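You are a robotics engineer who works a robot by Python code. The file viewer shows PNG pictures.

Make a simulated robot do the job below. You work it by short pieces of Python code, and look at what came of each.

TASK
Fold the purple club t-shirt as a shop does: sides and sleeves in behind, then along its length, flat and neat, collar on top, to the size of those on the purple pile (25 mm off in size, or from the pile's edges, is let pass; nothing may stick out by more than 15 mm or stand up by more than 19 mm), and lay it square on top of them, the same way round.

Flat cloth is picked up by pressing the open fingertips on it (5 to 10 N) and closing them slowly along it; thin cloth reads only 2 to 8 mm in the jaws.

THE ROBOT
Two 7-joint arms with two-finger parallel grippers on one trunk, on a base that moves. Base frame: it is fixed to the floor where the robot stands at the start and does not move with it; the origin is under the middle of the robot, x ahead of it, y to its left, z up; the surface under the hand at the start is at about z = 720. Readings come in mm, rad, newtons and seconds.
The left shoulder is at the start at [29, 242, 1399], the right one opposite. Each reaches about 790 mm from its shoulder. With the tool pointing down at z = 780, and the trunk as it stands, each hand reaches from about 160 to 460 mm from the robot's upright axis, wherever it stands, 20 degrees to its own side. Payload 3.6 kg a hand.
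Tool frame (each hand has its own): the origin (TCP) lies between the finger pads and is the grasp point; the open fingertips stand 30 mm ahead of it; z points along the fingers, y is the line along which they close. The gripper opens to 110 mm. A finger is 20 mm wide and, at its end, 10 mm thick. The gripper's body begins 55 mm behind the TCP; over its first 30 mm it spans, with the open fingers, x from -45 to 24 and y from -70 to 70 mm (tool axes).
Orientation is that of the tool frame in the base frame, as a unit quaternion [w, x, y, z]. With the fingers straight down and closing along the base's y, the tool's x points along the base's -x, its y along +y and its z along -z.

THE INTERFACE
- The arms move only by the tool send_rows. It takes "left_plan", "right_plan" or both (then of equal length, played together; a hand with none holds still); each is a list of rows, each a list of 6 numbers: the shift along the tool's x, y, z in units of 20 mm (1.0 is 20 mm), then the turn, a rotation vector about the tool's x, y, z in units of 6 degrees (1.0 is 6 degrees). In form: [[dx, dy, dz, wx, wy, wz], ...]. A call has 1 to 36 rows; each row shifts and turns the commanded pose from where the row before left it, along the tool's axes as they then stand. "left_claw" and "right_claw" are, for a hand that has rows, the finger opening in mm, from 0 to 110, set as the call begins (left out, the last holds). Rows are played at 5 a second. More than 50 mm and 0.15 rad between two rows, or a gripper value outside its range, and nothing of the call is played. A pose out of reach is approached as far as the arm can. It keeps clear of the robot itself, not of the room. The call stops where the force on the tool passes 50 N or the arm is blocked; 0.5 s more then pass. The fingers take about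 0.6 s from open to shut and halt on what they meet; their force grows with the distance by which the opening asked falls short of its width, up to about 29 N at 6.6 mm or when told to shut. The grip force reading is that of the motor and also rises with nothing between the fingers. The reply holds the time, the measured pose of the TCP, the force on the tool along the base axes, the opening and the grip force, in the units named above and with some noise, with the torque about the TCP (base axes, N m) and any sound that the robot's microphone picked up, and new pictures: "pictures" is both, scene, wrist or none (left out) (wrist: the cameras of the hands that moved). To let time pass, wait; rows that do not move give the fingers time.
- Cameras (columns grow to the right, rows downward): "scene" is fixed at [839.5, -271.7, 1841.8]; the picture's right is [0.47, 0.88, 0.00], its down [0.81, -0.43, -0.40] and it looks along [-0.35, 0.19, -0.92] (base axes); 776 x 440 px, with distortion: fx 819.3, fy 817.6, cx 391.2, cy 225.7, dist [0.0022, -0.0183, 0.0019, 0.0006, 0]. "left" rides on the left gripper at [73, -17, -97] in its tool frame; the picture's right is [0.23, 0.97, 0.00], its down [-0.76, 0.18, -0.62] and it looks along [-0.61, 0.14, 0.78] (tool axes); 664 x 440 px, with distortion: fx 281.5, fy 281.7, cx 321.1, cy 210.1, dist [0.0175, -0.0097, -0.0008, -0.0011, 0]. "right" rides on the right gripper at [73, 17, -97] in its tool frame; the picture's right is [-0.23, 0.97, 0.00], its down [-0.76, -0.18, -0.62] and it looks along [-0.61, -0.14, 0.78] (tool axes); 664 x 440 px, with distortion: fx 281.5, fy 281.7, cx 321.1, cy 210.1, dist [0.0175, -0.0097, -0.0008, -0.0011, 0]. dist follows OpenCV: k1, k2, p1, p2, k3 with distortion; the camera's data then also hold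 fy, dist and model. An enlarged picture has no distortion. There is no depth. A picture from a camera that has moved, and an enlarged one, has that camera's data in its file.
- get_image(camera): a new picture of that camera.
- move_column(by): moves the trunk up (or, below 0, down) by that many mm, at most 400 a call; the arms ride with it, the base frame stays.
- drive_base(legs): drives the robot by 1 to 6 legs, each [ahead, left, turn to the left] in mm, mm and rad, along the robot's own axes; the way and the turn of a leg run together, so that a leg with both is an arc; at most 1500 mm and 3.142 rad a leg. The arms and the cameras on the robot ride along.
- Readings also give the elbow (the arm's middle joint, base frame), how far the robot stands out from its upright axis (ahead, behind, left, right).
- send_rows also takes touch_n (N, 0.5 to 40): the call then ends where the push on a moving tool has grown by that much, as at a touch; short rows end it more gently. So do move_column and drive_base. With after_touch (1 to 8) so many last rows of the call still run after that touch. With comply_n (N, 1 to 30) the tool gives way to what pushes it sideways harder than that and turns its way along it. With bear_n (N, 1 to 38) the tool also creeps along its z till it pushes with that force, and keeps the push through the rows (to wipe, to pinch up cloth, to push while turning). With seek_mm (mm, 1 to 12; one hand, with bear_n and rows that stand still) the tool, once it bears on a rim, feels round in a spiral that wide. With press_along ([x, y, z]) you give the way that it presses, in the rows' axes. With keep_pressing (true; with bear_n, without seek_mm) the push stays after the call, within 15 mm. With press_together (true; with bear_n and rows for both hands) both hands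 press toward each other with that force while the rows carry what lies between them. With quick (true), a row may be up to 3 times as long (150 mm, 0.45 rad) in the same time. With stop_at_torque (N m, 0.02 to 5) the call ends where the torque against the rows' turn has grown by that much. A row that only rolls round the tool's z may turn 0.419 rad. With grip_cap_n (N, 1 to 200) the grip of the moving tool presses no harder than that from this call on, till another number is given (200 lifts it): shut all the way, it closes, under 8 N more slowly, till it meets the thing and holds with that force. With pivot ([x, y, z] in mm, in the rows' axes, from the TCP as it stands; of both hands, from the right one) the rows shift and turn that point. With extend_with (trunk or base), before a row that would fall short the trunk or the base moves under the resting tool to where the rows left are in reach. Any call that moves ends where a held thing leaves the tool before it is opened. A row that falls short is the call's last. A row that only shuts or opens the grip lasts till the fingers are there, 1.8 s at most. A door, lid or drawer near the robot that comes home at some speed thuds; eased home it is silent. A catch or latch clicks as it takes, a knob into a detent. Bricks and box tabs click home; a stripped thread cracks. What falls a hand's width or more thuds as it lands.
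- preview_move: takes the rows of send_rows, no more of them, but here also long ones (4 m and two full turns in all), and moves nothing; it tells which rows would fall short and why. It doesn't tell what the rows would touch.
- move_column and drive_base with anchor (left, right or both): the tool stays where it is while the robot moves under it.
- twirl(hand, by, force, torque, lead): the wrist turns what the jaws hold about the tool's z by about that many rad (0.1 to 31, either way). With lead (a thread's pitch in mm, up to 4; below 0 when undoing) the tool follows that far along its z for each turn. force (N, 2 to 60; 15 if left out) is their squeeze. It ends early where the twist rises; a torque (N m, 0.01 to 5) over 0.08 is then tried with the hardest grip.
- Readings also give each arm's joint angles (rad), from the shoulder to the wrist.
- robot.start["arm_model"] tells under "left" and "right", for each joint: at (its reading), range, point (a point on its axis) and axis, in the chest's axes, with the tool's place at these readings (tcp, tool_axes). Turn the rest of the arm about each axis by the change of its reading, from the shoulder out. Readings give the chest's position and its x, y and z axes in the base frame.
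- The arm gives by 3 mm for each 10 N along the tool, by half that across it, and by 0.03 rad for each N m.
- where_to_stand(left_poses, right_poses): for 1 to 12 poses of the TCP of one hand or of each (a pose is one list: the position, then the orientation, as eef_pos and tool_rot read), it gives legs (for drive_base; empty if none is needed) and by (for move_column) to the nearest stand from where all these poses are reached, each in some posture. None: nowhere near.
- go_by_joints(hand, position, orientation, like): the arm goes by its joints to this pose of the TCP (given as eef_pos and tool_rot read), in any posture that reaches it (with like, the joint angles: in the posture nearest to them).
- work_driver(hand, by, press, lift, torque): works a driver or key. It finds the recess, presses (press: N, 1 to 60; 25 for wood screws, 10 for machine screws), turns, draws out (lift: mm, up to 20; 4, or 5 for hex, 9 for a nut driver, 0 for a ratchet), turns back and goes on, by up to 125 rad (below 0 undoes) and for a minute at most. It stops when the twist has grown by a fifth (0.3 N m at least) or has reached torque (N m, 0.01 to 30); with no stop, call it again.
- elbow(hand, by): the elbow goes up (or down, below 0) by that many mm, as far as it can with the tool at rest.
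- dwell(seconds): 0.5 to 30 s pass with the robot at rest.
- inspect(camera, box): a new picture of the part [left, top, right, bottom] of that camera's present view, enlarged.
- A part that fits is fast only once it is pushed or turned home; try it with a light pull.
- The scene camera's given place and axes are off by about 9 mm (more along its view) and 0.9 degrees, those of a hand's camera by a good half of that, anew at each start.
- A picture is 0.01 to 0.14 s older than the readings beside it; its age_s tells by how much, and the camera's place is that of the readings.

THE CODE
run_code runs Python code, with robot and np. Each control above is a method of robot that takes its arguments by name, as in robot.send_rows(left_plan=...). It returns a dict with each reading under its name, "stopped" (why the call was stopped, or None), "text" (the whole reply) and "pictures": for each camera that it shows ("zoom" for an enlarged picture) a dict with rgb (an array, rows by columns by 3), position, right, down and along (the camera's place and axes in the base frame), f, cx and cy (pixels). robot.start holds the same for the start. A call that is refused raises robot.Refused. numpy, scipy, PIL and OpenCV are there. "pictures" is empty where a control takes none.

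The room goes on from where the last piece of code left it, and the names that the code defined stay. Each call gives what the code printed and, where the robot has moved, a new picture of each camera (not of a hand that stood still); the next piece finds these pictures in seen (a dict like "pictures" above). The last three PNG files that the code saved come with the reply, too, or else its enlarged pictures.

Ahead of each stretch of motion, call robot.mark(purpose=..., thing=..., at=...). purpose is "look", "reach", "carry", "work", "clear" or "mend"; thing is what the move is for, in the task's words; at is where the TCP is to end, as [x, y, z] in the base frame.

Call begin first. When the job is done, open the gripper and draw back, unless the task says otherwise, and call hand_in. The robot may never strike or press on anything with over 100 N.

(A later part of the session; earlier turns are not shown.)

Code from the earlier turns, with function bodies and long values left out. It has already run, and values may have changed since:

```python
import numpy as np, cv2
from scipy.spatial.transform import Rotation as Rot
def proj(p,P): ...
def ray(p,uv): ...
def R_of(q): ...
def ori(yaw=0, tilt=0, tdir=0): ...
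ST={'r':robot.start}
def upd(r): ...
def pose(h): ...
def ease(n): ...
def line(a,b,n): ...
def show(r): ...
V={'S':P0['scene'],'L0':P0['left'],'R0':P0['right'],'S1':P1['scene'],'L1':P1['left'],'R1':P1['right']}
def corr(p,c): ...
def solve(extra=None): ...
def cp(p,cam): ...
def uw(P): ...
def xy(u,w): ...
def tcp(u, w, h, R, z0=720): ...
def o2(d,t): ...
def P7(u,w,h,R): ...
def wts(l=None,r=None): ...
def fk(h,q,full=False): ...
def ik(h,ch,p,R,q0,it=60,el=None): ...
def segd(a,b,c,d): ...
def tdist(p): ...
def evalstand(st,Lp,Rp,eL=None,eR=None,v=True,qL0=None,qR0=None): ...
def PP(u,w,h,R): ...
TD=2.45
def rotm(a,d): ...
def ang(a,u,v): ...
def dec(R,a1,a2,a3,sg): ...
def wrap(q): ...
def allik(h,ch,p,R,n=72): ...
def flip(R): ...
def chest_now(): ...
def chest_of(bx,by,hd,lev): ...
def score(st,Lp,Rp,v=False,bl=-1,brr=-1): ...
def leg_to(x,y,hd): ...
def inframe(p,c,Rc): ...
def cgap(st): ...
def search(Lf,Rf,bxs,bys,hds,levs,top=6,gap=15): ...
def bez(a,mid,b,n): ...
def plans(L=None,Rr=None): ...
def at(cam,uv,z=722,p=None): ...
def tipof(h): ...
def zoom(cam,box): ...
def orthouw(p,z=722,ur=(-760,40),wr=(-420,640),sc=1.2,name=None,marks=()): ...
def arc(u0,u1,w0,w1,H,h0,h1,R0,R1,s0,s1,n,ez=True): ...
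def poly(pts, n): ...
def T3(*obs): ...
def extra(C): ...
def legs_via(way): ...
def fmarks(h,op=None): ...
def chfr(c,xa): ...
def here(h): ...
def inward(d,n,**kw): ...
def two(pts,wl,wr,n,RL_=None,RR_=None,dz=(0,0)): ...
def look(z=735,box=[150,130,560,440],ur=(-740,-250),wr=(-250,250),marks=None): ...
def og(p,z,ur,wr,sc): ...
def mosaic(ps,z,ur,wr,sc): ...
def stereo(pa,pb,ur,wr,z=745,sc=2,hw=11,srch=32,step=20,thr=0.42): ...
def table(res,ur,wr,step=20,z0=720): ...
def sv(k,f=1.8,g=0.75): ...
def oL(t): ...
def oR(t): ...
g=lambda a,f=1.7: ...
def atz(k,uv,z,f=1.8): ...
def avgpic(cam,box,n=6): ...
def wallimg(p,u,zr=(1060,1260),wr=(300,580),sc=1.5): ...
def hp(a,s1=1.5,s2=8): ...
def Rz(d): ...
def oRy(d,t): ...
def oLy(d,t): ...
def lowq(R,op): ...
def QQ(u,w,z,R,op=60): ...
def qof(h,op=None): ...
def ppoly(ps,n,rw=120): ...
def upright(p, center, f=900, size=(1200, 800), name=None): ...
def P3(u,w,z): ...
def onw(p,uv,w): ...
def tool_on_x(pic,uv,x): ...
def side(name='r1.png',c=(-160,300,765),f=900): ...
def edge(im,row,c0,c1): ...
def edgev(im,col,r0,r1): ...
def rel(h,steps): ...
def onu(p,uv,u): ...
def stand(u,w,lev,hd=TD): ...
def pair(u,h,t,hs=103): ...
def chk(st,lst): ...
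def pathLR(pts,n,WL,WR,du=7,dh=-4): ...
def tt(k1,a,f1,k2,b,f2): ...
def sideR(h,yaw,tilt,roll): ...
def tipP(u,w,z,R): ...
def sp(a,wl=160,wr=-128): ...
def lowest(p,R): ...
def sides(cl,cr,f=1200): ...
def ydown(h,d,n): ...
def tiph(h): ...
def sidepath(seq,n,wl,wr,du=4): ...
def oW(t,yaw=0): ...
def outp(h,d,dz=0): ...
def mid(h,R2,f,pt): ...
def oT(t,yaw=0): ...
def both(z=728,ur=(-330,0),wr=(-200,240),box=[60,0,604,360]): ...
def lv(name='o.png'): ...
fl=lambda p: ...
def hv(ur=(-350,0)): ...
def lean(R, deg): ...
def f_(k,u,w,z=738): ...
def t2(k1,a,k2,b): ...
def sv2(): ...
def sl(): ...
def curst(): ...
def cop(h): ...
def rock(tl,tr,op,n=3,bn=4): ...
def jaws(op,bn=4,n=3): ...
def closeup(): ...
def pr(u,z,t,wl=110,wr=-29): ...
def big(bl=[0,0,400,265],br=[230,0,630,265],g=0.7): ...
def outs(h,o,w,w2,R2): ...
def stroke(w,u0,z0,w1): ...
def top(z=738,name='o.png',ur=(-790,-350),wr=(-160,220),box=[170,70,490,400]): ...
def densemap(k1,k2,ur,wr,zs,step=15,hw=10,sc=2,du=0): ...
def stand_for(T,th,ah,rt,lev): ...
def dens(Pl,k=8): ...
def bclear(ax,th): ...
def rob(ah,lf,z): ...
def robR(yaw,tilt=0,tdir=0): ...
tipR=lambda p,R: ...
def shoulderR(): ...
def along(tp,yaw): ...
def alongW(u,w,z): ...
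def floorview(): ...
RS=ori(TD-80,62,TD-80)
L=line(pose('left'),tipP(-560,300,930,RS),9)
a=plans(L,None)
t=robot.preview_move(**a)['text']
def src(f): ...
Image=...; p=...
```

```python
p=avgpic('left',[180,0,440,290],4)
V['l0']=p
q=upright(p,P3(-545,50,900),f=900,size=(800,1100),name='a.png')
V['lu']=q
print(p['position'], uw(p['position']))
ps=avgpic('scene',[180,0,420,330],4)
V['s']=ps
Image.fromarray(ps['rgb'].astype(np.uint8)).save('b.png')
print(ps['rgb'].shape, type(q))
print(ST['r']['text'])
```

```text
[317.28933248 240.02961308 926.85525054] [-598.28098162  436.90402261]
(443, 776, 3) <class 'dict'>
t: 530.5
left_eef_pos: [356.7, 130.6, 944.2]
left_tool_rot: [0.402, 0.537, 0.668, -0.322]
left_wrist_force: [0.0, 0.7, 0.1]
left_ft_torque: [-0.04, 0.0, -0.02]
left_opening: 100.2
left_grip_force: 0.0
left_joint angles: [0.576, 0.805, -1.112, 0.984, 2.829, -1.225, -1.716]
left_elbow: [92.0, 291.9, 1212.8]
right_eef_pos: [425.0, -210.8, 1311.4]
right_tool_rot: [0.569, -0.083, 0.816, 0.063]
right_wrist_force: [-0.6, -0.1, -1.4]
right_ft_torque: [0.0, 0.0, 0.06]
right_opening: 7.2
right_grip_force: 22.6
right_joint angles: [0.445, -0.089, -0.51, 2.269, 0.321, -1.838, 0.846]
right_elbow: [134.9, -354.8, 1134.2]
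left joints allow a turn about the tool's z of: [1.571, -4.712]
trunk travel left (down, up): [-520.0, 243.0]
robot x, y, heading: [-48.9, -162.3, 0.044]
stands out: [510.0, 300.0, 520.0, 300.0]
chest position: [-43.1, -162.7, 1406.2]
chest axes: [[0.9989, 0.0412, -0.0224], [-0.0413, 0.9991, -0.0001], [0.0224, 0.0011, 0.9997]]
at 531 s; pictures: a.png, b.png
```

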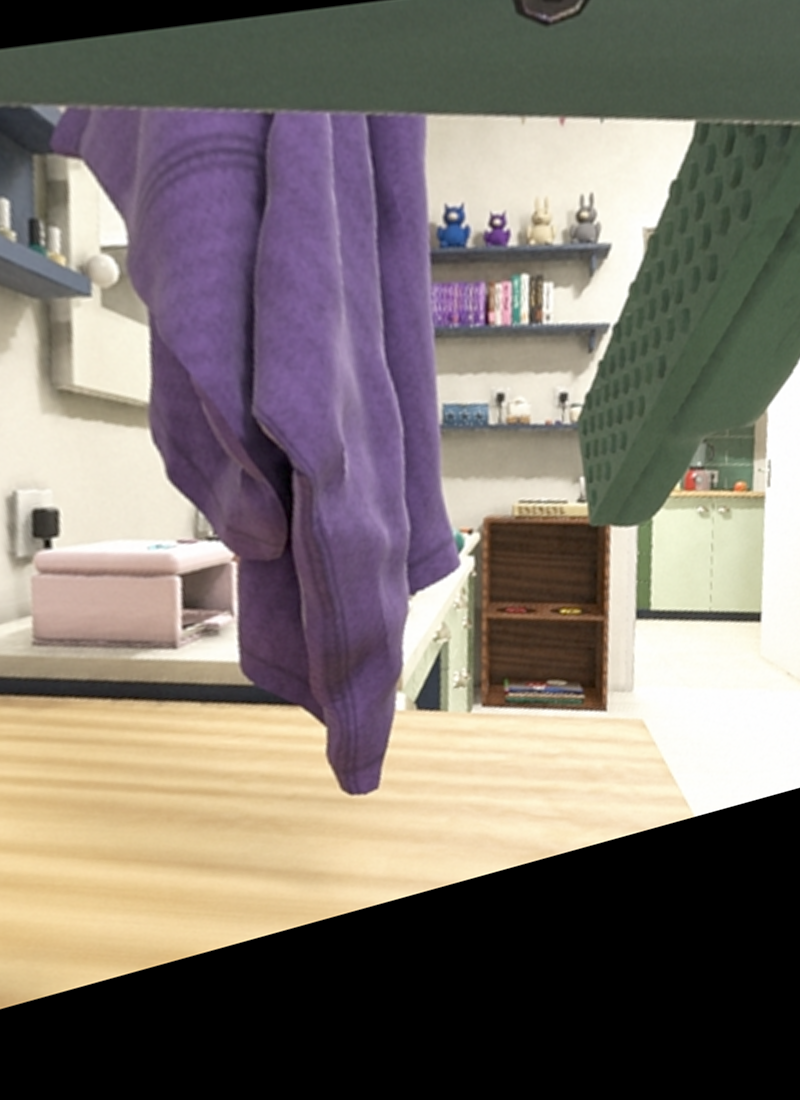

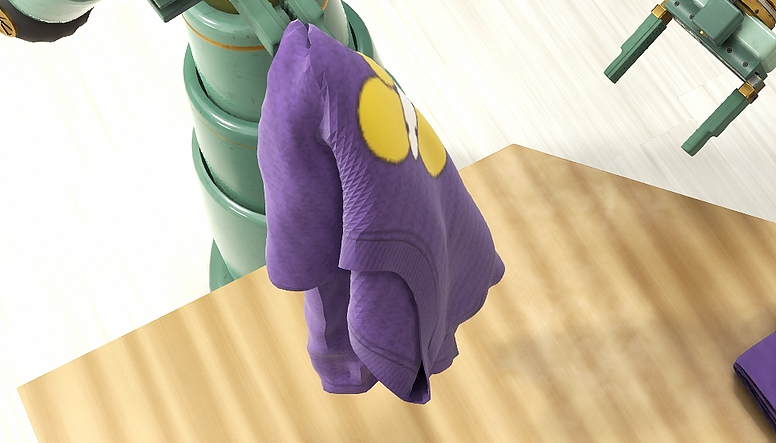

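```python
p=avgpic('left',[250,30,370,200],8)
V['l0']=p
q=upright(p,P3(-552,50,865),f=2000,size=(900,1100),name='a.png')
im=np.array(Image.open('a.png')).astype(float)
im=np.clip((im/255)**0.8*1.3,0,1)*255
Image.fromarray(im.astype(np.uint8)).save('a.png')
V['lu2']=q
```

```text
at 531 s; pictures: a.png
```

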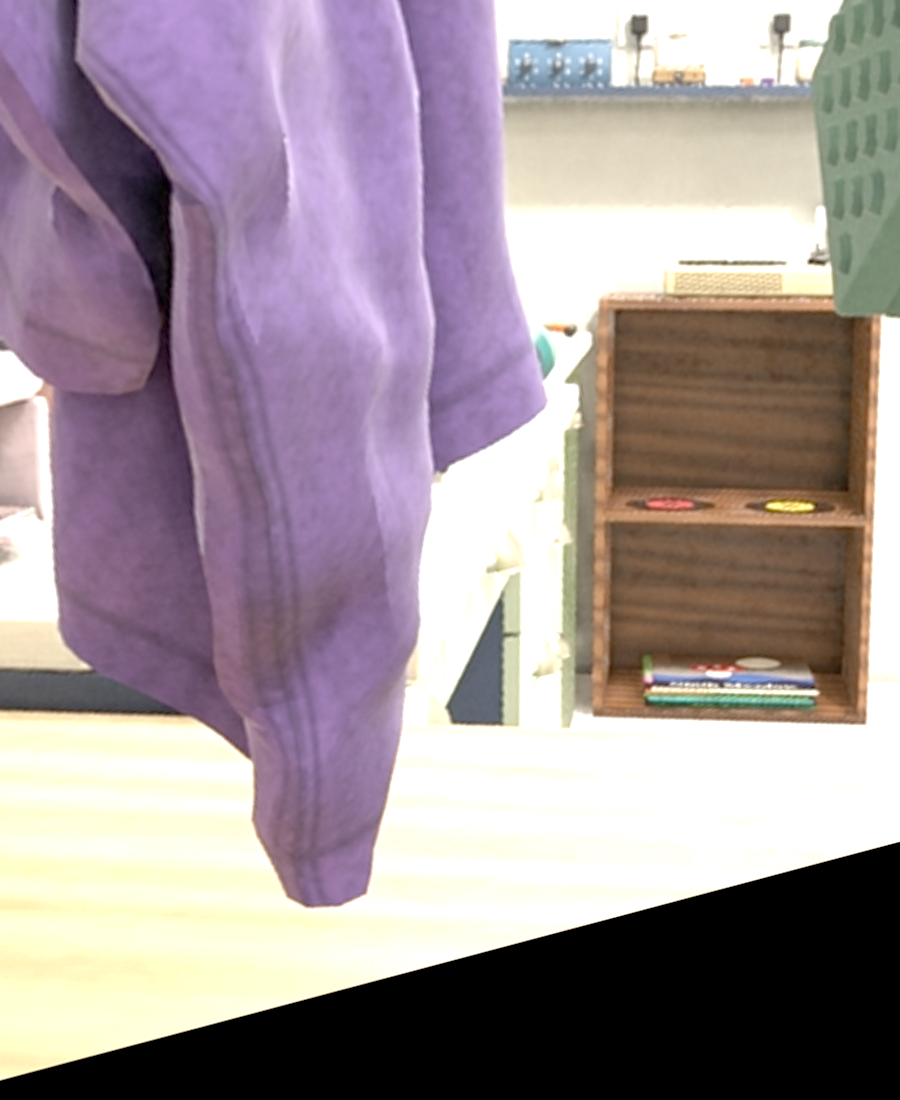

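```python
q=V['lu2']
def onw(p,uv,w):
    d=ray(p,uv); o=np.array(p['position'],float)
    a=uw(o); b=uw(o+d)
    t=(w-a[1])/(b[1]-a[1]); X=o+t*d
    return X
def onu(p,uv,u):
    d=ray(p,uv); o=np.array(p['position'],float)
    a=uw(o); b=uw(o+d)
    t=(u-a[0])/(b[0]-a[0]); X=o+t*d
    return X
def f3(X): return np.r_[uw(X),X[2]].round(0)
for nm,uv in [('tip',(330,905)),('sleeve',(120,392)),('hem2',(545,405)),('hem3',(60,640))]:
    for w in [-60,-20,20,60,100,140]:
        X=onw(q,np.array(uv,float),w)
        print(nm,w,f3(X),(proj(V['c_scene'],X)*2).round(0))
print(oL(0).round(2),oL(45).round(2),oR(45).round(2))
```

```text
Traceback (most recent call last):
  File "code239", line 15, in <module>
    X=onw(q,np.array(uv,float),w)
  File "code239", line 5, in onw
    t=(w-a[1])/(b[1]-a[1]); X=o+t*d
                ~^^^
IndexError: index 1 is out of bounds for axis 0 with size 1
at 531 s; pictures: none, as the robot has not moved
```

```python
def onw(p,uv,w):
    d=np.array(ray(p,uv)).reshape(3); o=np.array(p['position'],float)
    a=uw(o); b=uw(o+d)
    t=(w-a[1])/(b[1]-a[1]); X=o+t*d
    return X
def onu(p,uv,u):
    d=np.array(ray(p,uv)).reshape(3); o=np.array(p['position'],float)
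    a=uw(o); b=uw(o+d)
    t=(u-a[0])/(b[0]-a[0]); X=o+t*d
    return X
for nm,uv in [('tip',(330,905)),('sleeve',(120,392)),('hem2',(545,405)),('hem3',(60,640))]:
    for w in [-60,-20,20,60,100,140]:
        X=onw(q,np.array(uv,float),w)
        print(nm,w,f3(X),(proj(V['c_scene'],X)*2).round(0))
print(oL(0).round(2),oL(45).round(2),oR(45).round(2))
```

```text
tip -60 [-507.  -60.  752.] [[531. 585.]]
tip -20 [-514.  -20.  766.] [[575. 542.]]
tip 20 [-522.   20.  780.] [[619. 499.]]
tip 60 [-529.   60.  795.] [[662. 456.]]
tip 100 [-536.  100.  809.] [[706. 413.]]
tip 140 [-544.  140.  823.] [[751. 370.]]
sleeve -60 [-454.  -60.  887.] [[540. 585.]]
sleeve -20 [-466.  -20.  890.] [[588. 537.]]
sleeve 20 [-477.   20.  893.] [[636. 489.]]
sleeve 60 [-489.   60.  896.] [[682. 443.]]
sleeve 100 [-500.  100.  900.] [[728. 397.]]
sleeve 140 [-512.  140.  903.] [[773. 353.]]
hem2 -60 [-563.  -60.  884.] [[463. 447.]]
hem2 -20 [-566.  -20.  888.] [[516. 412.]]
hem2 20 [-568.   20.  891.] [[569. 378.]]
hem2 60 [-571.   60.  895.] [[621. 344.]]
hem2 100 [-574.  100.  898.] [[672. 311.]]
hem2 140 [-577.  140.  902.] [[723. 278.]]
hem3 -60 [-436.  -60.  822.] [[566. 640.]]
hem3 -20 [-449.  -20.  830.] [[610. 589.]]
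hem3 20 [-462.   20.  839.] [[653. 539.]]
hem3 60 [-475.   60.  847.] [[697. 490.]]
hem3 100 [-488.  100.  856.] [[739. 440.]]
hem3 140 [-501.  140.  864.] [[782. 392.]]
[[-0.04  1.    0.  ]
 [ 1.    0.04  0.  ]
 [ 0.    0.   -1.  ]] [[-0.04  0.71  0.71]
 [ 1.    0.03  0.03]
 [-0.    0.71 -0.71]] [[ 0.04 -0.71  0.71]
 [-1.   -0.03  0.03]
 [-0.   -0.71 -0.71]]
at 531 s; pictures: none, as the robot has not moved
```

```python
RS=pose('left')[1]
RG=ori(TD-85,70,TD-85)
print(RG.round(2))
p0=pose('left'); p1=(tipP(-535,175,835,RG),RG) if not isinstance(tipP(-535,175,835,RG),tuple) else tipP(-535,175,835,RG)
print(p0,p1)
L=line(p0,p1,6)
a=plans(L=L)
print(robot.preview_move(**a)['text'])
print(lowest(*p1))
```

```text
[[-0.04  0.99  0.12]
 [ 0.34  0.13 -0.93]
 [-0.94 -0.   -0.34]]
(array([356.7, 130.6, 944.2]), array([[-0.09994689,  0.9764362 ,  0.19126676],
       [ 0.45859857,  0.21580068, -0.86204258],
       [-0.88300508,  0.00155619, -0.46936085]])) (array([388.05297824,   9.02290444, 845.2606043 ]), array([[-4.43466546e-02,  9.91558389e-01,  1.21841432e-01],
       [ 3.39132942e-01,  1.29660944e-01, -9.31760102e-01],
       [-9.39692621e-01, -1.22330929e-16, -3.42020143e-01]]))
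left hand would fall short: row 4, 5, 6 (row 4: the arm is stretched; short by 19.0 mm and 0.017 rad; the last pose is in reach with the trunk moved by -150.0 mm; with extend_with the robot looks for a place from which the rows are in reach)
[[-473.0, 269.0, 842.0], [-612.0, 257.0, 842.0]]
at 531 s; pictures: scene
```

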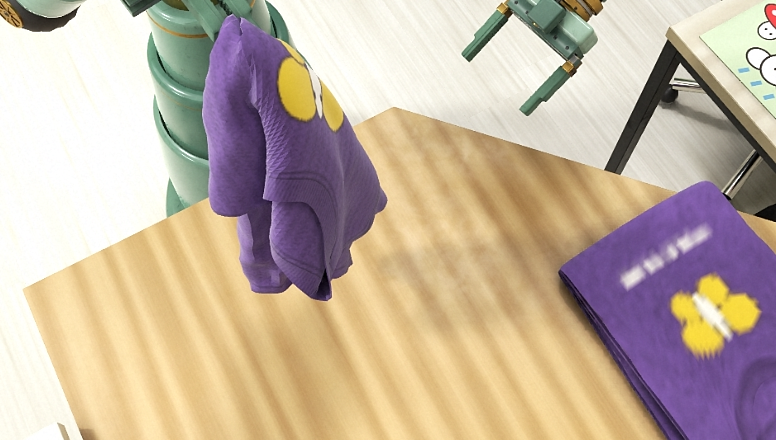

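```python
RG=ori(TD-75,75,TD-75)
pr0=pose('right')
Rr=pr0[1]
pr1=(tipP(-510,30,1455,Rr),Rr)
p1=(tipP(-575,215,945,RG),RG)
L=line(pose('left'),p1,8); Rt=line(pr0,pr1,8)
a=plans(L=L,Rr=Rt)
print(robot.preview_move(**a)['text'])
# and on to grip
for w in [20,100]:
    p2=(tipP(-540,w,950,RG),RG)
    a2=plans(L=L+line(p1,p2,6),Rr=Rt+[pr1]*6)
    print(robot.preview_move(**a2)['text'])
```

```text
Traceback (most recent call last):
  File "code242", line 6, in <module>
    L=line(pose('left'),p1,8); Rt=line(pr0,pr1,8)
  File "code7", line 20, in line
    return [(np.array(a[0],float)*(1-u)+np.array(b[0],float)*u,sl(min(u,1)).as_matrix()) for u in ease(n)]
                                        ~~~~~~~~^^^^^^^^^^^^
ValueError: setting an array element with a sequence. The requested array has an inhomogeneous shape after 2 dimensions. The detected shape was (2, 3) + inhomogeneous part.
at 531 s; pictures: none, as the robot has not moved
```

```python
RG=ori(TD-75,75,TD-75)
pr0=pose('right')
Rr=pr0[1]
pr1=tipP(-510,30,1455,Rr)
p1=tipP(-575,215,945,RG)
L=line(pose('left'),p1,8); Rt=line(pr0,pr1,8)
a=plans(L=L,Rr=Rt)
print(robot.preview_move(**a)['text'])
for w in [20,100]:
    p2=tipP(-540,w,950,RG)
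    a2=plans(L=L+line(p1,p2,7),Rr=Rt+[pr1]*7)
    print(robot.preview_move(**a2)['text'])
```

```text
every row is in reach
every row is in reach
every row is in reach
at 531 s; pictures: scene
```

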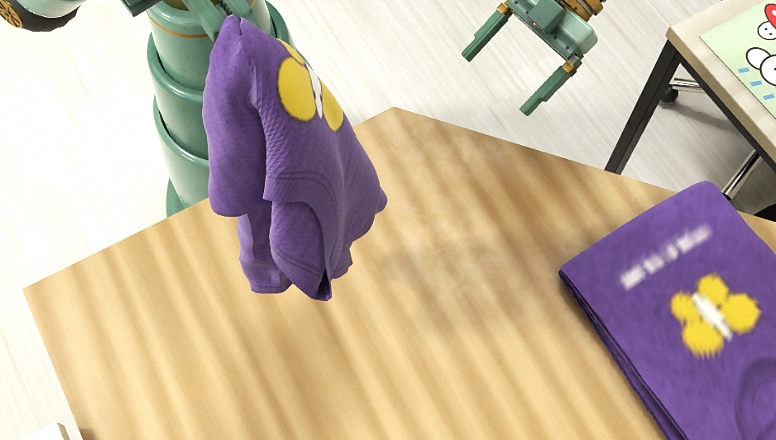

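```python
robot.mark(purpose="mend",thing="hem corner of the purple t-shirt",at=[float(x) for x in p1[0]])
r=robot.send_rows(**a,left_claw=70); upd(r); show(r)
import time; time.sleep(1.5)
p=avgpic('left',[180,0,460,290],4)
V['l1']=p
q=upright(p,P3(-545,70,960),f=900,size=(800,1000),name='a.png'); V['lu3']=q
print(tipof('left'),tipof('right'))
```

```text
t 533.3 stopped: None
left [341.5  46.9 952.1] z [ 0.29 -0.92 -0.26] y [ 0.95  0.3  -0.01] F [-0.1, 0.8, -0.2] open 70.2 grip 0.1 elbow [45.0, 253.9, 1159.0] q [0.271, 0.641, -0.691, 1.154, 2.649, -1.162, -1.679]
right [ 394.7 -169.8 1465.7] z [ 0.92  0.2  -0.34] y [-0.21  0.98  0.01] F [-0.7, 0.2, -1.4] open 7.2 grip 23.1 elbow [224.8, -275.0, 1250.1] q [0.932, -0.346, -0.504, 2.183, 0.749, -2.606, 1.285]
base [-48.9, -162.3, 0.044] chest [-43.2, -162.6, 1406.9] [0.9989, 0.0412, -0.0222] travel [-520.0, 243.0] out [480.0, 300.0, 490.0, 310.0]
["left joints allow a turn about the tool's z of: [1.571, -4.712]", "right joints allow a turn about the tool's z of: [0.175, -5.236]"]
[-574.9  214.9  934.6] [-510.7   29.  1446. ]
at 535 s; pictures: scene, right, left, a.png
```

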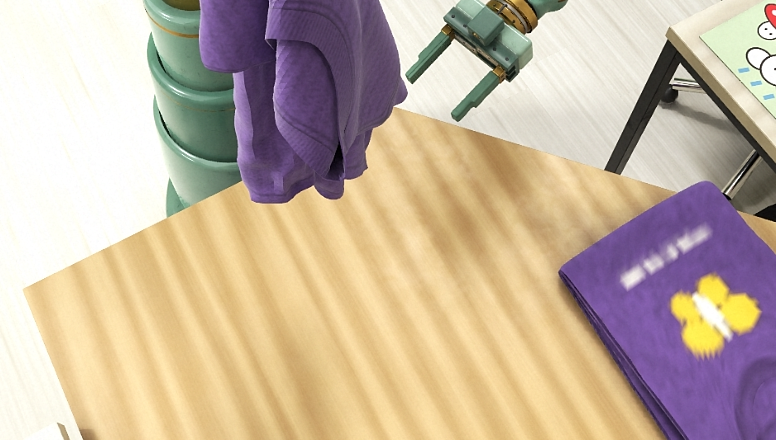

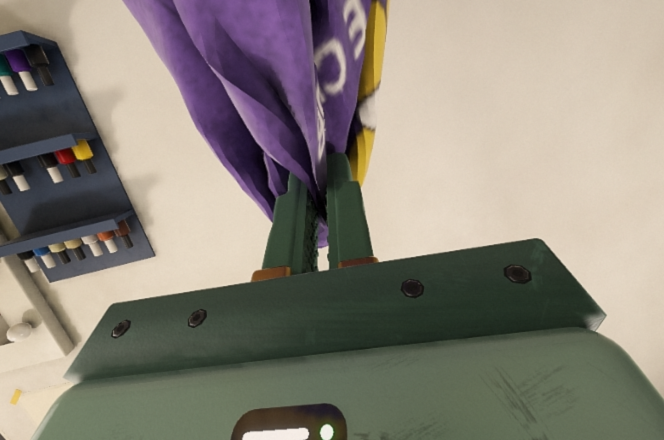

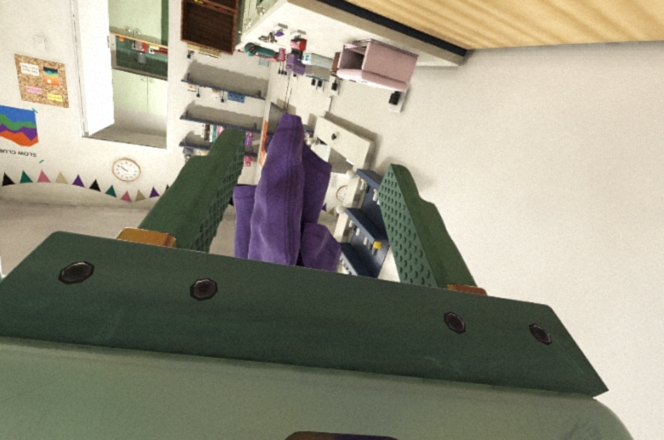

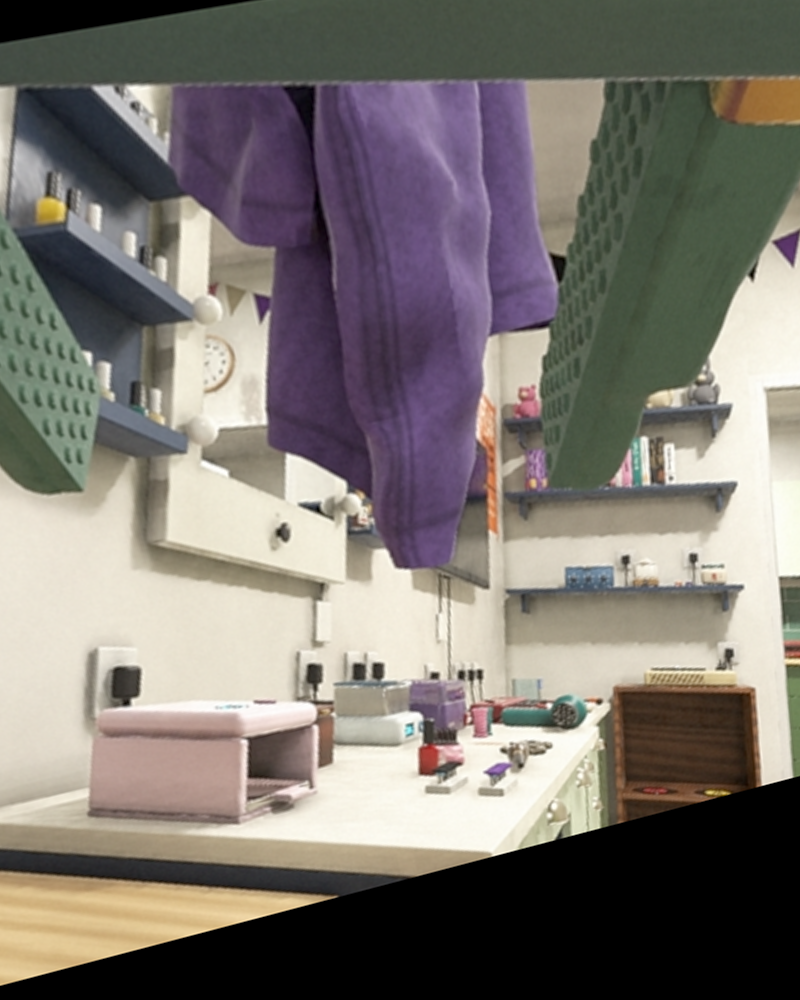

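```python
dsh=pose('right')[0]-np.array([425.0,-210.8,1311.4])
qa=dict(V['lu2']); qa['position']=np.array(qa['position'])+dsh
V['qa']=qa
for a_,b_ in [((330,905),(418,568)),((368,892),(450,562)),((60,640),(268,447)),((545,405),(557,318)),((135,392),(300,247))]:
    print(tt('qa',a_,1,'lu3',b_,1))
```

```text
([-551.6, 71.2, 937.8], [[-1.6, 0.3], [1.1, -0.2]])
([-560.0, 66.8, 939.8], [[2.3, -0.4], [-1.6, 0.2]])
([-483.9, 40.0, 988.3], [[1.7, -0.5], [-1.1, 0.3]])
([-591.6, 6.4, 1040.7], [[-5.6, 0.3], [3.4, -0.5]])
([-512.3, 76.8, 1048.4], [[-4.1, 1.0], [2.5, -0.5]])
at 535 s; pictures: none, as the robot has not moved
```

```python
p2=tipP(-549,56,949,RG)
L=line(pose('left'),p2,7)
a=plans(L=L)
print(robot.preview_move(**a)['text'])
robot.mark(purpose="mend",thing="hem corner of the purple t-shirt",at=[float(x) for x in p2[0]])
r=robot.send_rows(**a,left_claw=58); upd(r); show(r)
p=zoom('left',[160,40,480,300]); V['l2']=p
Image.fromarray(p['rgb']).save('a.png')
```

```text
every row is in reach
t 536.7 stopped: None
left [ 373.8 -110.3  956.8] z [ 0.29 -0.92 -0.26] y [0.95 0.3  0.01] F [-0.1, 0.9, -0.2] open 58.2 grip 0.1 elbow [73.9, 165.0, 1124.1] q [0.323, 0.321, -0.696, 1.168, 2.232, -0.923, -1.545]
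right [ 394.7 -169.6 1465.7] z [ 0.92  0.2  -0.34] y [-0.21  0.98  0.01] F [-0.6, 0.2, -1.3] open 7.2 grip 23.0 elbow [225.1, -274.1, 1250.1] q [0.934, -0.347, -0.504, 2.183, 0.749, -2.606, 1.285]
base [-48.9, -162.3, 0.044] chest [-43.1, -162.6, 1406.4] [0.9989, 0.0412, -0.0224] travel [-520.0, 243.0] out [480.0, 300.0, 400.0, 310.0]
["left joints allow a turn about the tool's z of: [1.571, -4.887]"]
at 537 s; pictures: scene, left, a.png
```

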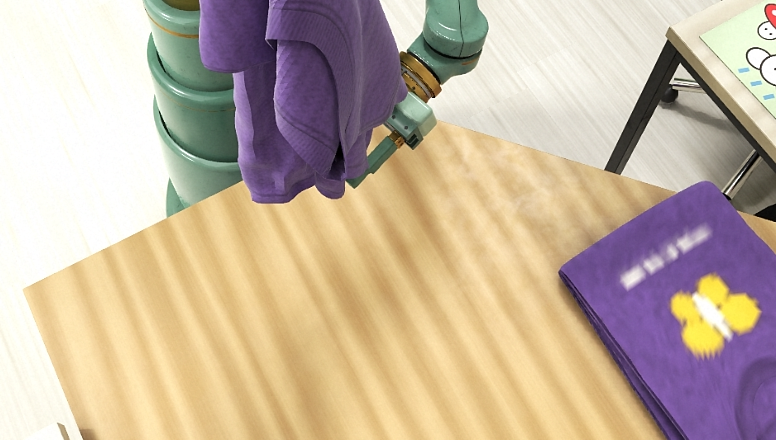

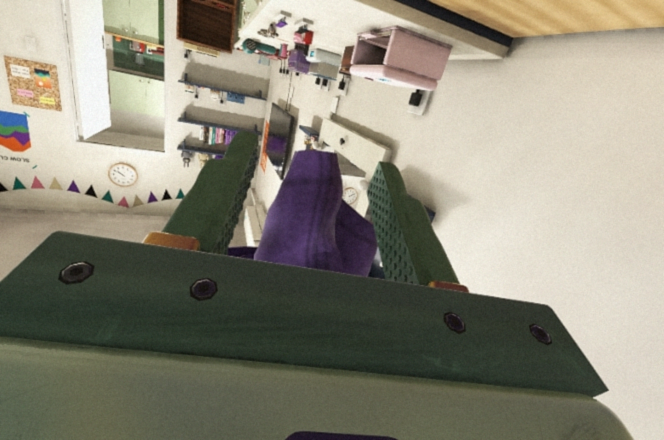

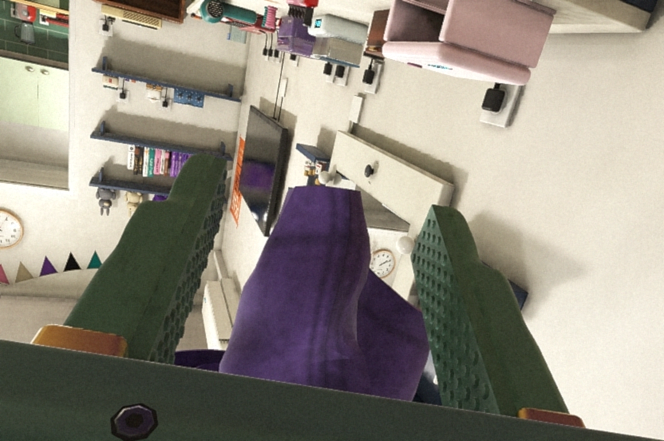

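```python
for a_,b_ in [((398,566),(360,191)),((450,562),(291,186))]:
    X,e=tt('lu3',a_,1,'l2',b_,1); print(X,e)
    p,R=pose('left'); print(R.T@(P3(*X)-p))
```

```text
[-543.6, 67.2, 939.2] [[0.3, -0.5], [0.4, -0.5]]
[11.90647045  8.17169929 23.957477  ]
[-561.2, 64.6, 940.7] [[3.4, -2.0], [4.4, -1.6]]
[10.89092628 -9.4922359  21.56497549]
at 537 s; pictures: none, as the robot has not moved
```

```python
r=robot.send_rows(left_plan=[[-0.1,0,0.35,0,0,0],[0]*6]); upd(r)
r=robot.send_rows(left_plan=[[0]*6]*4,left_claw=0,grip_cap_n=200); upd(r); show(r)
```

```text
t 538.7 stopped: None
left [ 375.9 -117.8  957.5] z [ 0.29 -0.92 -0.26] y [0.95 0.3  0.  ] F [0.0, 0.8, -0.2] open 2.9 grip 29.5 elbow [77.2, 160.0, 1123.9] q [0.332, 0.304, -0.702, 1.157, 2.222, -0.916, -1.539]
right [ 394.7 -169.7 1465.7] z [ 0.92  0.2  -0.34] y [-0.21  0.98  0.01] F [-0.6, 0.0, -1.3] open 7.2 grip 22.6 elbow [225.1, -274.1, 1250.1] q [0.934, -0.347, -0.504, 2.183, 0.749, -2.606, 1.285]
base [-48.9, -162.3, 0.044] chest [-43.1, -162.6, 1406.4] [0.9989, 0.0412, -0.0224] travel [-520.0, 243.0] out [480.0, 300.0, 400.0, 310.0]
["left joints allow a turn about the tool's z of: [1.571, -4.887]"]
at 539 s; pictures: scene, left
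```

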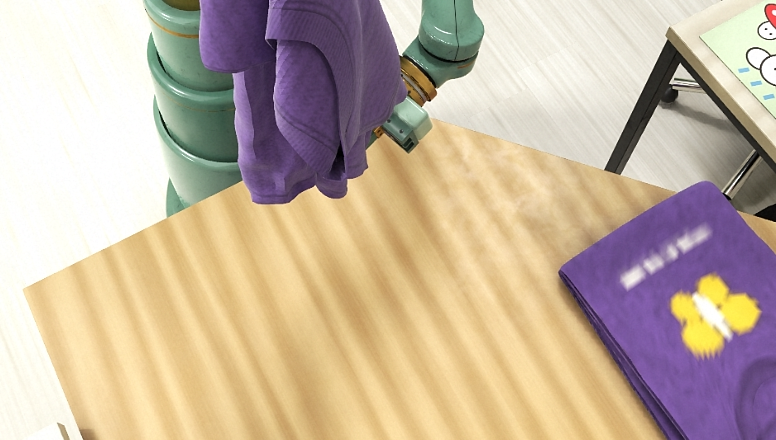

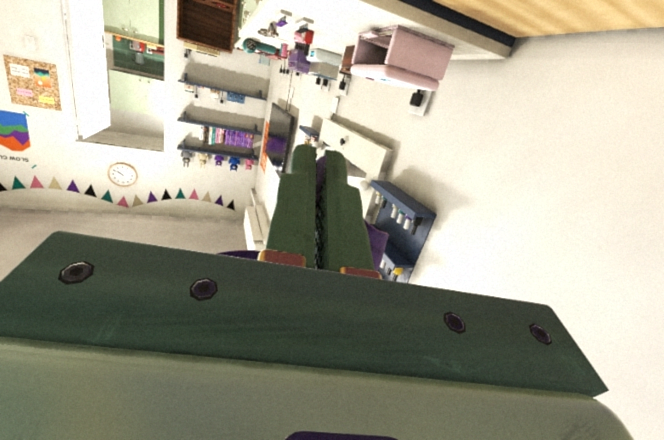

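```python
def arcpath(n,th0,th1,c0,c1,r0,r1):
    out=[]
    for s in ease(n):
        th=np.radians(th0+(th1-th0)*s); c=np.array(c0)*(1-s)+np.array(c1)*s; rr=r0+(r1-r0)*min(1,s*3)
        d=np.array([0,np.sin(th),-np.cos(th)])*rr/2
        out.append((c+d,c-d,s))
    return out
from scipy.spatial.transform import Slerp
def slerp(R0,R1,s): return Slerp([0,1],Rot.from_matrix([R0,R1]))(min(max(s,0),1)).as_matrix()
tl=np.r_[uw(pose('left')[0]+30*pose('left')[1][:,2]),(pose('left')[0]+30*pose('left')[1][:,2])[2]]
tr=np.r_[uw(pose('right')[0]+30*pose('right')[1][:,2]),(pose('right')[0]+30*pose('right')[1][:,2])[2]]
print(tl,tr,np.linalg.norm(tl-tr))
RL1=ori(TD-65,55,TD-65); RR1=ori(TD+45,60,TD+45)
c0=(tl+tr)/2
path=arcpath(16,2.2,90,c0,[-500,30,1215],507,460)
du=(tl[0]-tr[0])/2
L=[tipP(*(a_+[du*(1-s),0,0]),slerp(pose('left')[1],RL1,s)) for a_,b_,s in path]
Rt=[tipP(*(b_-np.array([du*(1-s),0,0])),slerp(pose('right')[1],RR1,s)) for a_,b_,s in path]
a=plans(L=L,Rr=Rt)
print(np.abs(a['left_plan']).max(0),np.abs(a['right_plan']).max(0))
print(robot.preview_move(**a)['text'])
```

```text
[-547.52565406   48.88401254  949.80858497] [-510.6998451    29.04522025 1455.37993755] 507.29883741049457
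[0.91176828 0.48329723 1.18813986 0.11815113 0.2610065  0.05747981] [1.11131488 1.11599591 0.36061977 0.4137894  0.12550701 0.19823364]
every row is in reach
at 539 s; pictures: scene
```

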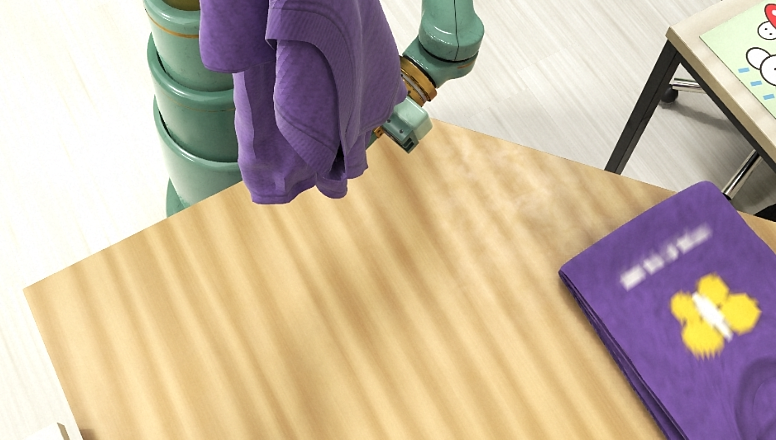

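```python
robot.mark(purpose="mend",thing="purple t-shirt, spread it again",at=[float(x) for x in L[-1][0]])
r=robot.send_rows(**a); upd(r); show(r)
time.sleep(1.0)
```

```text
t 542.3 stopped: None
left [ 411.2   88.4 1232.8] z [ 0.38 -0.73 -0.57] y [ 0.89  0.46 -0.  ] F [-0.1, 0.0, -0.7] open 2.9 grip 29.1 elbow [80.9, 354.9, 1310.1] q [0.808, 1.11, -0.789, 1.861, 2.121, -1.054, -0.412]
right [ 424.2 -410.7 1229. ] z [ 0.59  0.64 -0.5 ] y [-0.73  0.68  0.01] F [-0.5, 1.4, -1.0] open 7.2 grip 23.0 elbow [120.1, -445.0, 1127.0] q [0.375, 0.115, 0.412, 2.058, 1.726, -2.22, 0.105]
base [-48.9, -162.3, 0.044] chest [-43.2, -162.9, 1406.9] [0.9989, 0.0412, -0.0222] travel [-520.0, 243.0] out [510.0, 300.0, 590.0, 440.0]
["left joints allow a turn about the tool's z of: [2.793, -3.665]", "right joints allow a turn about the tool's z of: [2.967, -3.316]"]
at 543 s; pictures: scene, right, left
```

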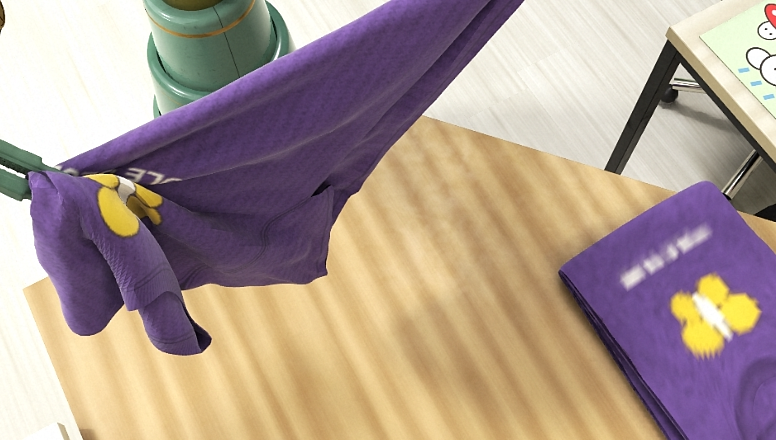

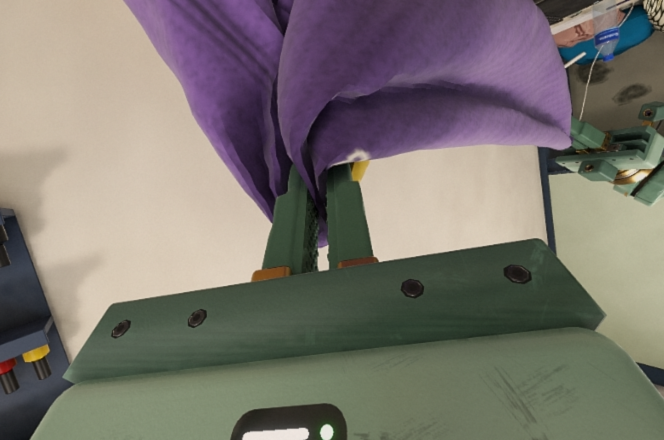

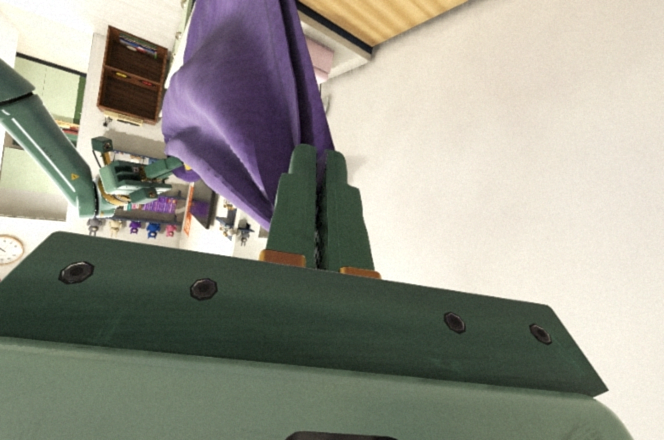

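```python
def tip3(h):
    p,R=pose(h); t=p+30*R[:,2]; return np.r_[uw(t),t[2]]
RL2=ori(TD-60,50,TD-60); RR2=ori(TD+60,60,TD+60)
path=arcpath(14,90,160,[-500,30,1215],[-515,10,1225],460,455)
L=[tipP(*a_,slerp(pose('left')[1],RL2,s)) for a_,b_,s in path]
Rt=[tipP(*b_,slerp(pose('right')[1],RR2,s)) for a_,b_,s in path]
print(path[-1])
a=plans(L=L,Rr=Rt)
print(np.abs(a['left_plan']).max(0),np.abs(a['right_plan']).max(0))
print(robot.preview_move(**a)['text'])
```

```text
(array([-515.        ,   87.80958261, 1438.78007123]), array([-515.        ,  -67.80958261, 1011.21992877]), np.float64(1.0))
[1.26281064 0.52138581 0.39290032 0.05767717 0.07467994 0.04239187] [7.90075322e-01 4.77500908e-01 9.03727586e-01 1.94329649e-01
 3.62504976e-04 1.18053600e-01]
every row is in reach
at 545 s; pictures: scene
```

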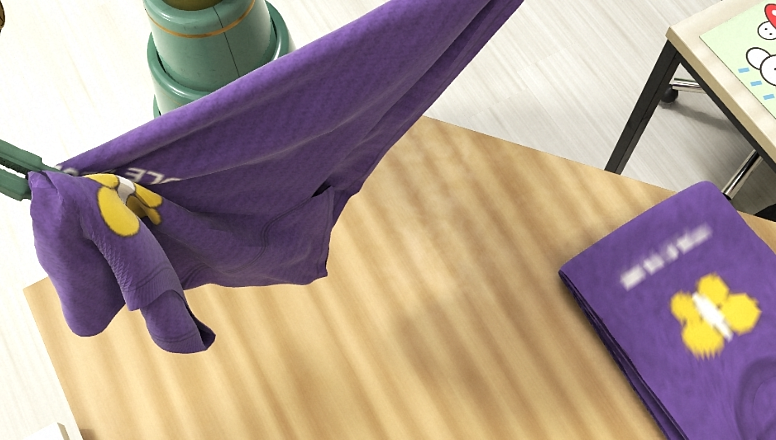

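```python
RR3=ori(TD+55,58,TD+55)
pb=tipP(-620,-215,1000,RR3)
a2=plans(L=L+[L[-1]]*8,Rr=Rt+line(Rt[-1],pb,8))
print(robot.preview_move(**a2)['text'])
robot.mark(purpose="mend",thing="purple t-shirt, hang it by the hem corner",at=[float(x) for x in L[-1][0]])
r=robot.send_rows(**a); upd(r); show(r)
if r['stopped'] is None:
    a3=plans(Rr=[pose('right')]*2+line(pose('right'),pb,8))
    robot.mark(purpose="clear",thing="purple t-shirt",at=[float(x) for x in pb[0]])
    r=robot.send_rows(**a3,right_claw=70); upd(r); show(r)
time.sleep(1.5)
```

```text
every row is in reach
t 548.3 stopped: None
left [ 404.1  -86.6 1456.6] z [ 0.41 -0.64 -0.65] y [0.84 0.54 0.  ] F [0.1, 0.2, -3.0] open 2.9 grip 29.3 elbow [222.1, 258.9, 1428.0] q [1.618, 0.649, -1.016, 1.88, 2.019, -1.494, 0.656]
right [ 410.5 -283.3 1027. ] z [ 0.4   0.77 -0.5 ] y [-0.89  0.46  0.  ] F [-0.1, 1.5, 1.2] open 7.2 grip 23.1 elbow [51.0, -374.9, 1101.0] q [0.143, -0.105, 0.236, 1.653, 1.393, -1.714, -0.754]
base [-48.9, -162.3, 0.044] chest [-43.1, -162.6, 1406.4] [0.9989, 0.0412, -0.0224] travel [-520.0, 243.0] out [490.0, 300.0, 490.0, 320.0]
["left joints allow a turn about the tool's z of: [4.189, -3.316]", "right joints allow a turn about the tool's z of: [0.0, -2.269]"]
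t 551.9 stopped: None
left [ 403.8  -86.3 1456.6] z [ 0.41 -0.64 -0.65] y [0.84 0.54 0.  ] F [0.0, 0.6, -1.5] open 2.9 grip 29.0 elbow [222.0, 260.2, 1428.1] q [1.618, 0.651, -1.016, 1.881, 2.021, -1.494, 0.656]
right [ 309.6 -434.7 1014.6] z [ 0.46  0.72 -0.53] y [-0.85  0.53 -0.01] F [-0.3, 0.9, -0.4] open 70.1 grip 0.1 elbow [-42.1, -455.1, 1098.0] q [-0.161, 0.117, 0.487, 1.84, 1.758, -1.824, -0.78]
base [-48.9, -162.3, 0.044] chest [-43.0, -162.8, 1406.1] [0.9989, 0.0412, -0.0225] travel [-520.0, 243.0] out [490.0, 300.0, 490.0, 460.0]
["right joints allow a turn about the tool's z of: [3.84, -2.269]"]
at 552 s; pictures: scene, right, left
```

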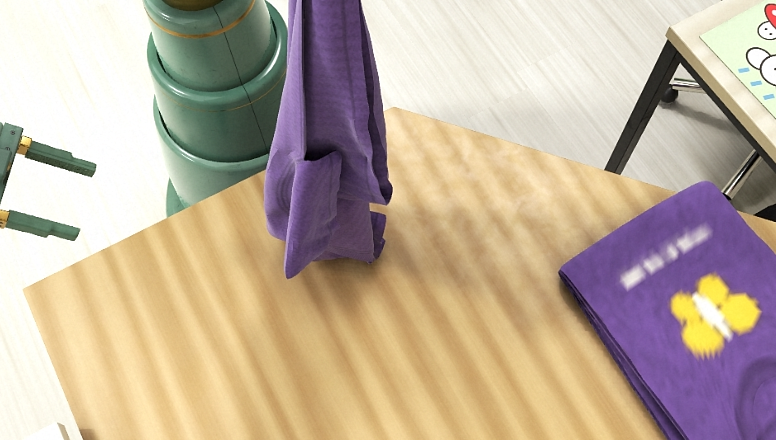

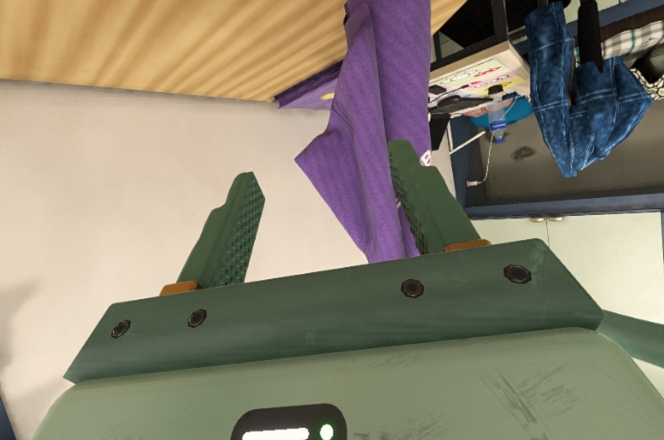

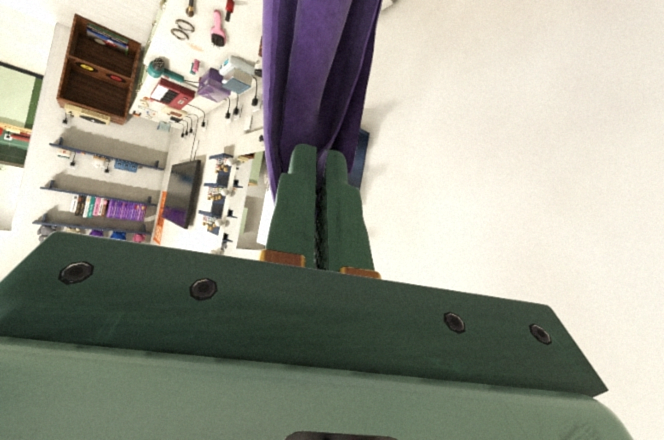

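```python
p=avgpic('right',[240,0,480,290],6); V['r0']=p
q=upright(p,P3(-510,70,950),f=1200,size=(800,1200),name='a.png'); V['ru']=q
def bright(n,g=0.8,k=1.25):
    im=np.array(Image.open(n)).astype(float); Image.fromarray((np.clip((im/255)**g*k,0,1)*255).astype(np.uint8)).save(n)
bright('a.png')
ps=avgpic('scene',[220,0,440,300],6); V['s']=ps
im=cv2.resize(ps['rgb'].astype(np.uint8),None,fx=2,fy=2,interpolation=cv2.INTER_CUBIC)
Image.fromarray(im).save('b.png'); bright('b.png',0.9,1.1)
```

```text
at 557 s; pictures: a.png, b.png
```

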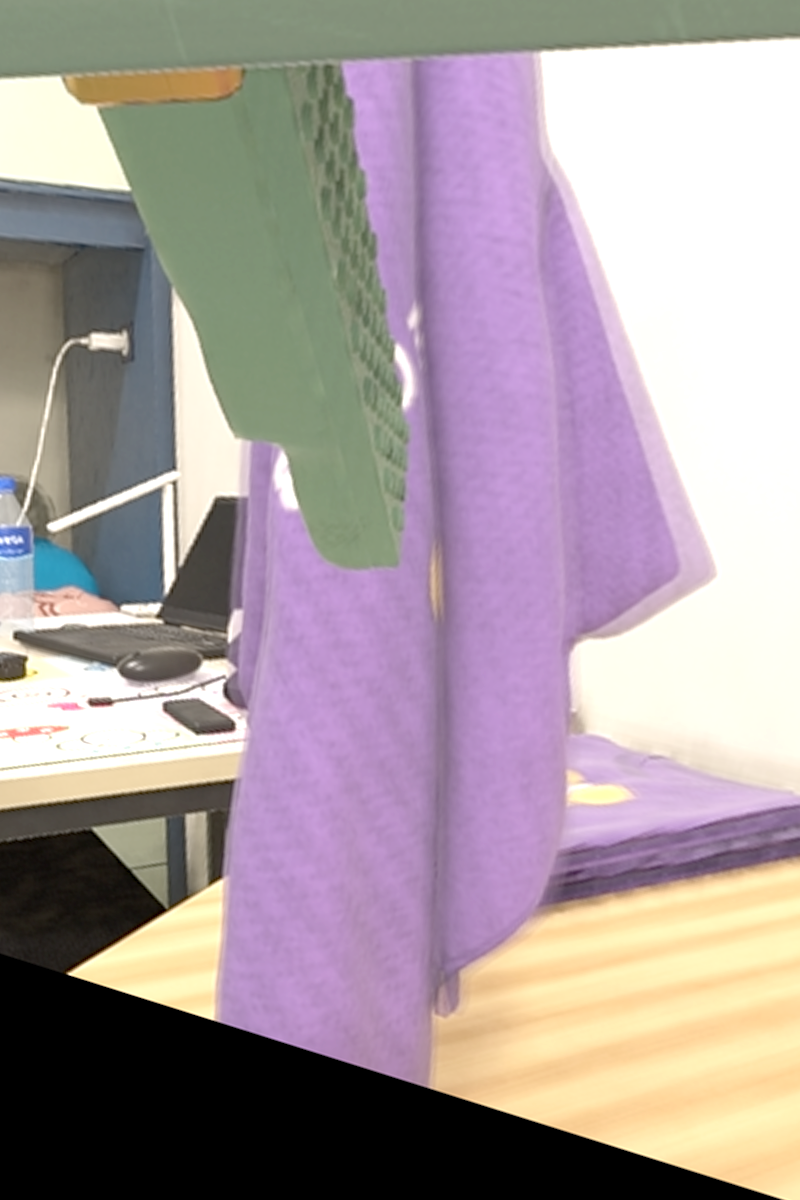

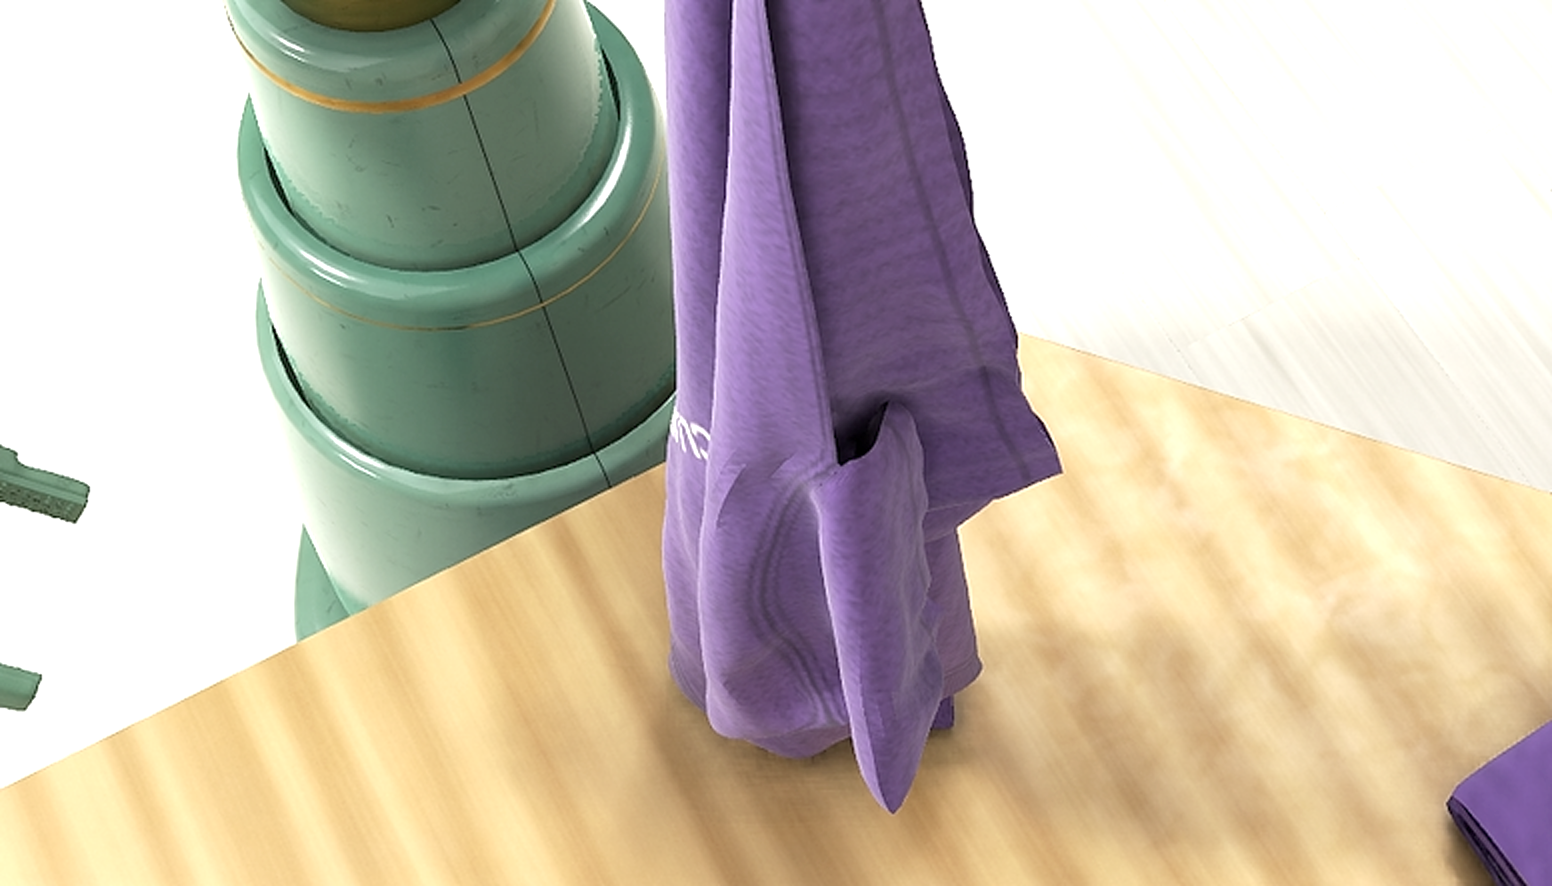

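```python
r=robot.dwell(seconds=5); upd(r)
ps=zoom('scene',[240,0,440,300]); V['s']=ps
im=cv2.resize(ps['rgb'].astype(np.uint8),None,fx=2,fy=2,interpolation=cv2.INTER_CUBIC)
Image.fromarray(im).save('b.png'); bright('b.png',0.9,1.1)
p=zoom('right',[240,0,480,290]); V['r0']=p
q=upright(p,P3(-510,70,950),f=1000,size=(800,1000),name='a.png'); V['ru']=q
p=zoom('left',[200,0,440,200]); V['l0']=p
Image.fromarray(p['rgb']).save('c.png')
```

```text
at 562 s; pictures: scene, b.png, a.png, c.png
```

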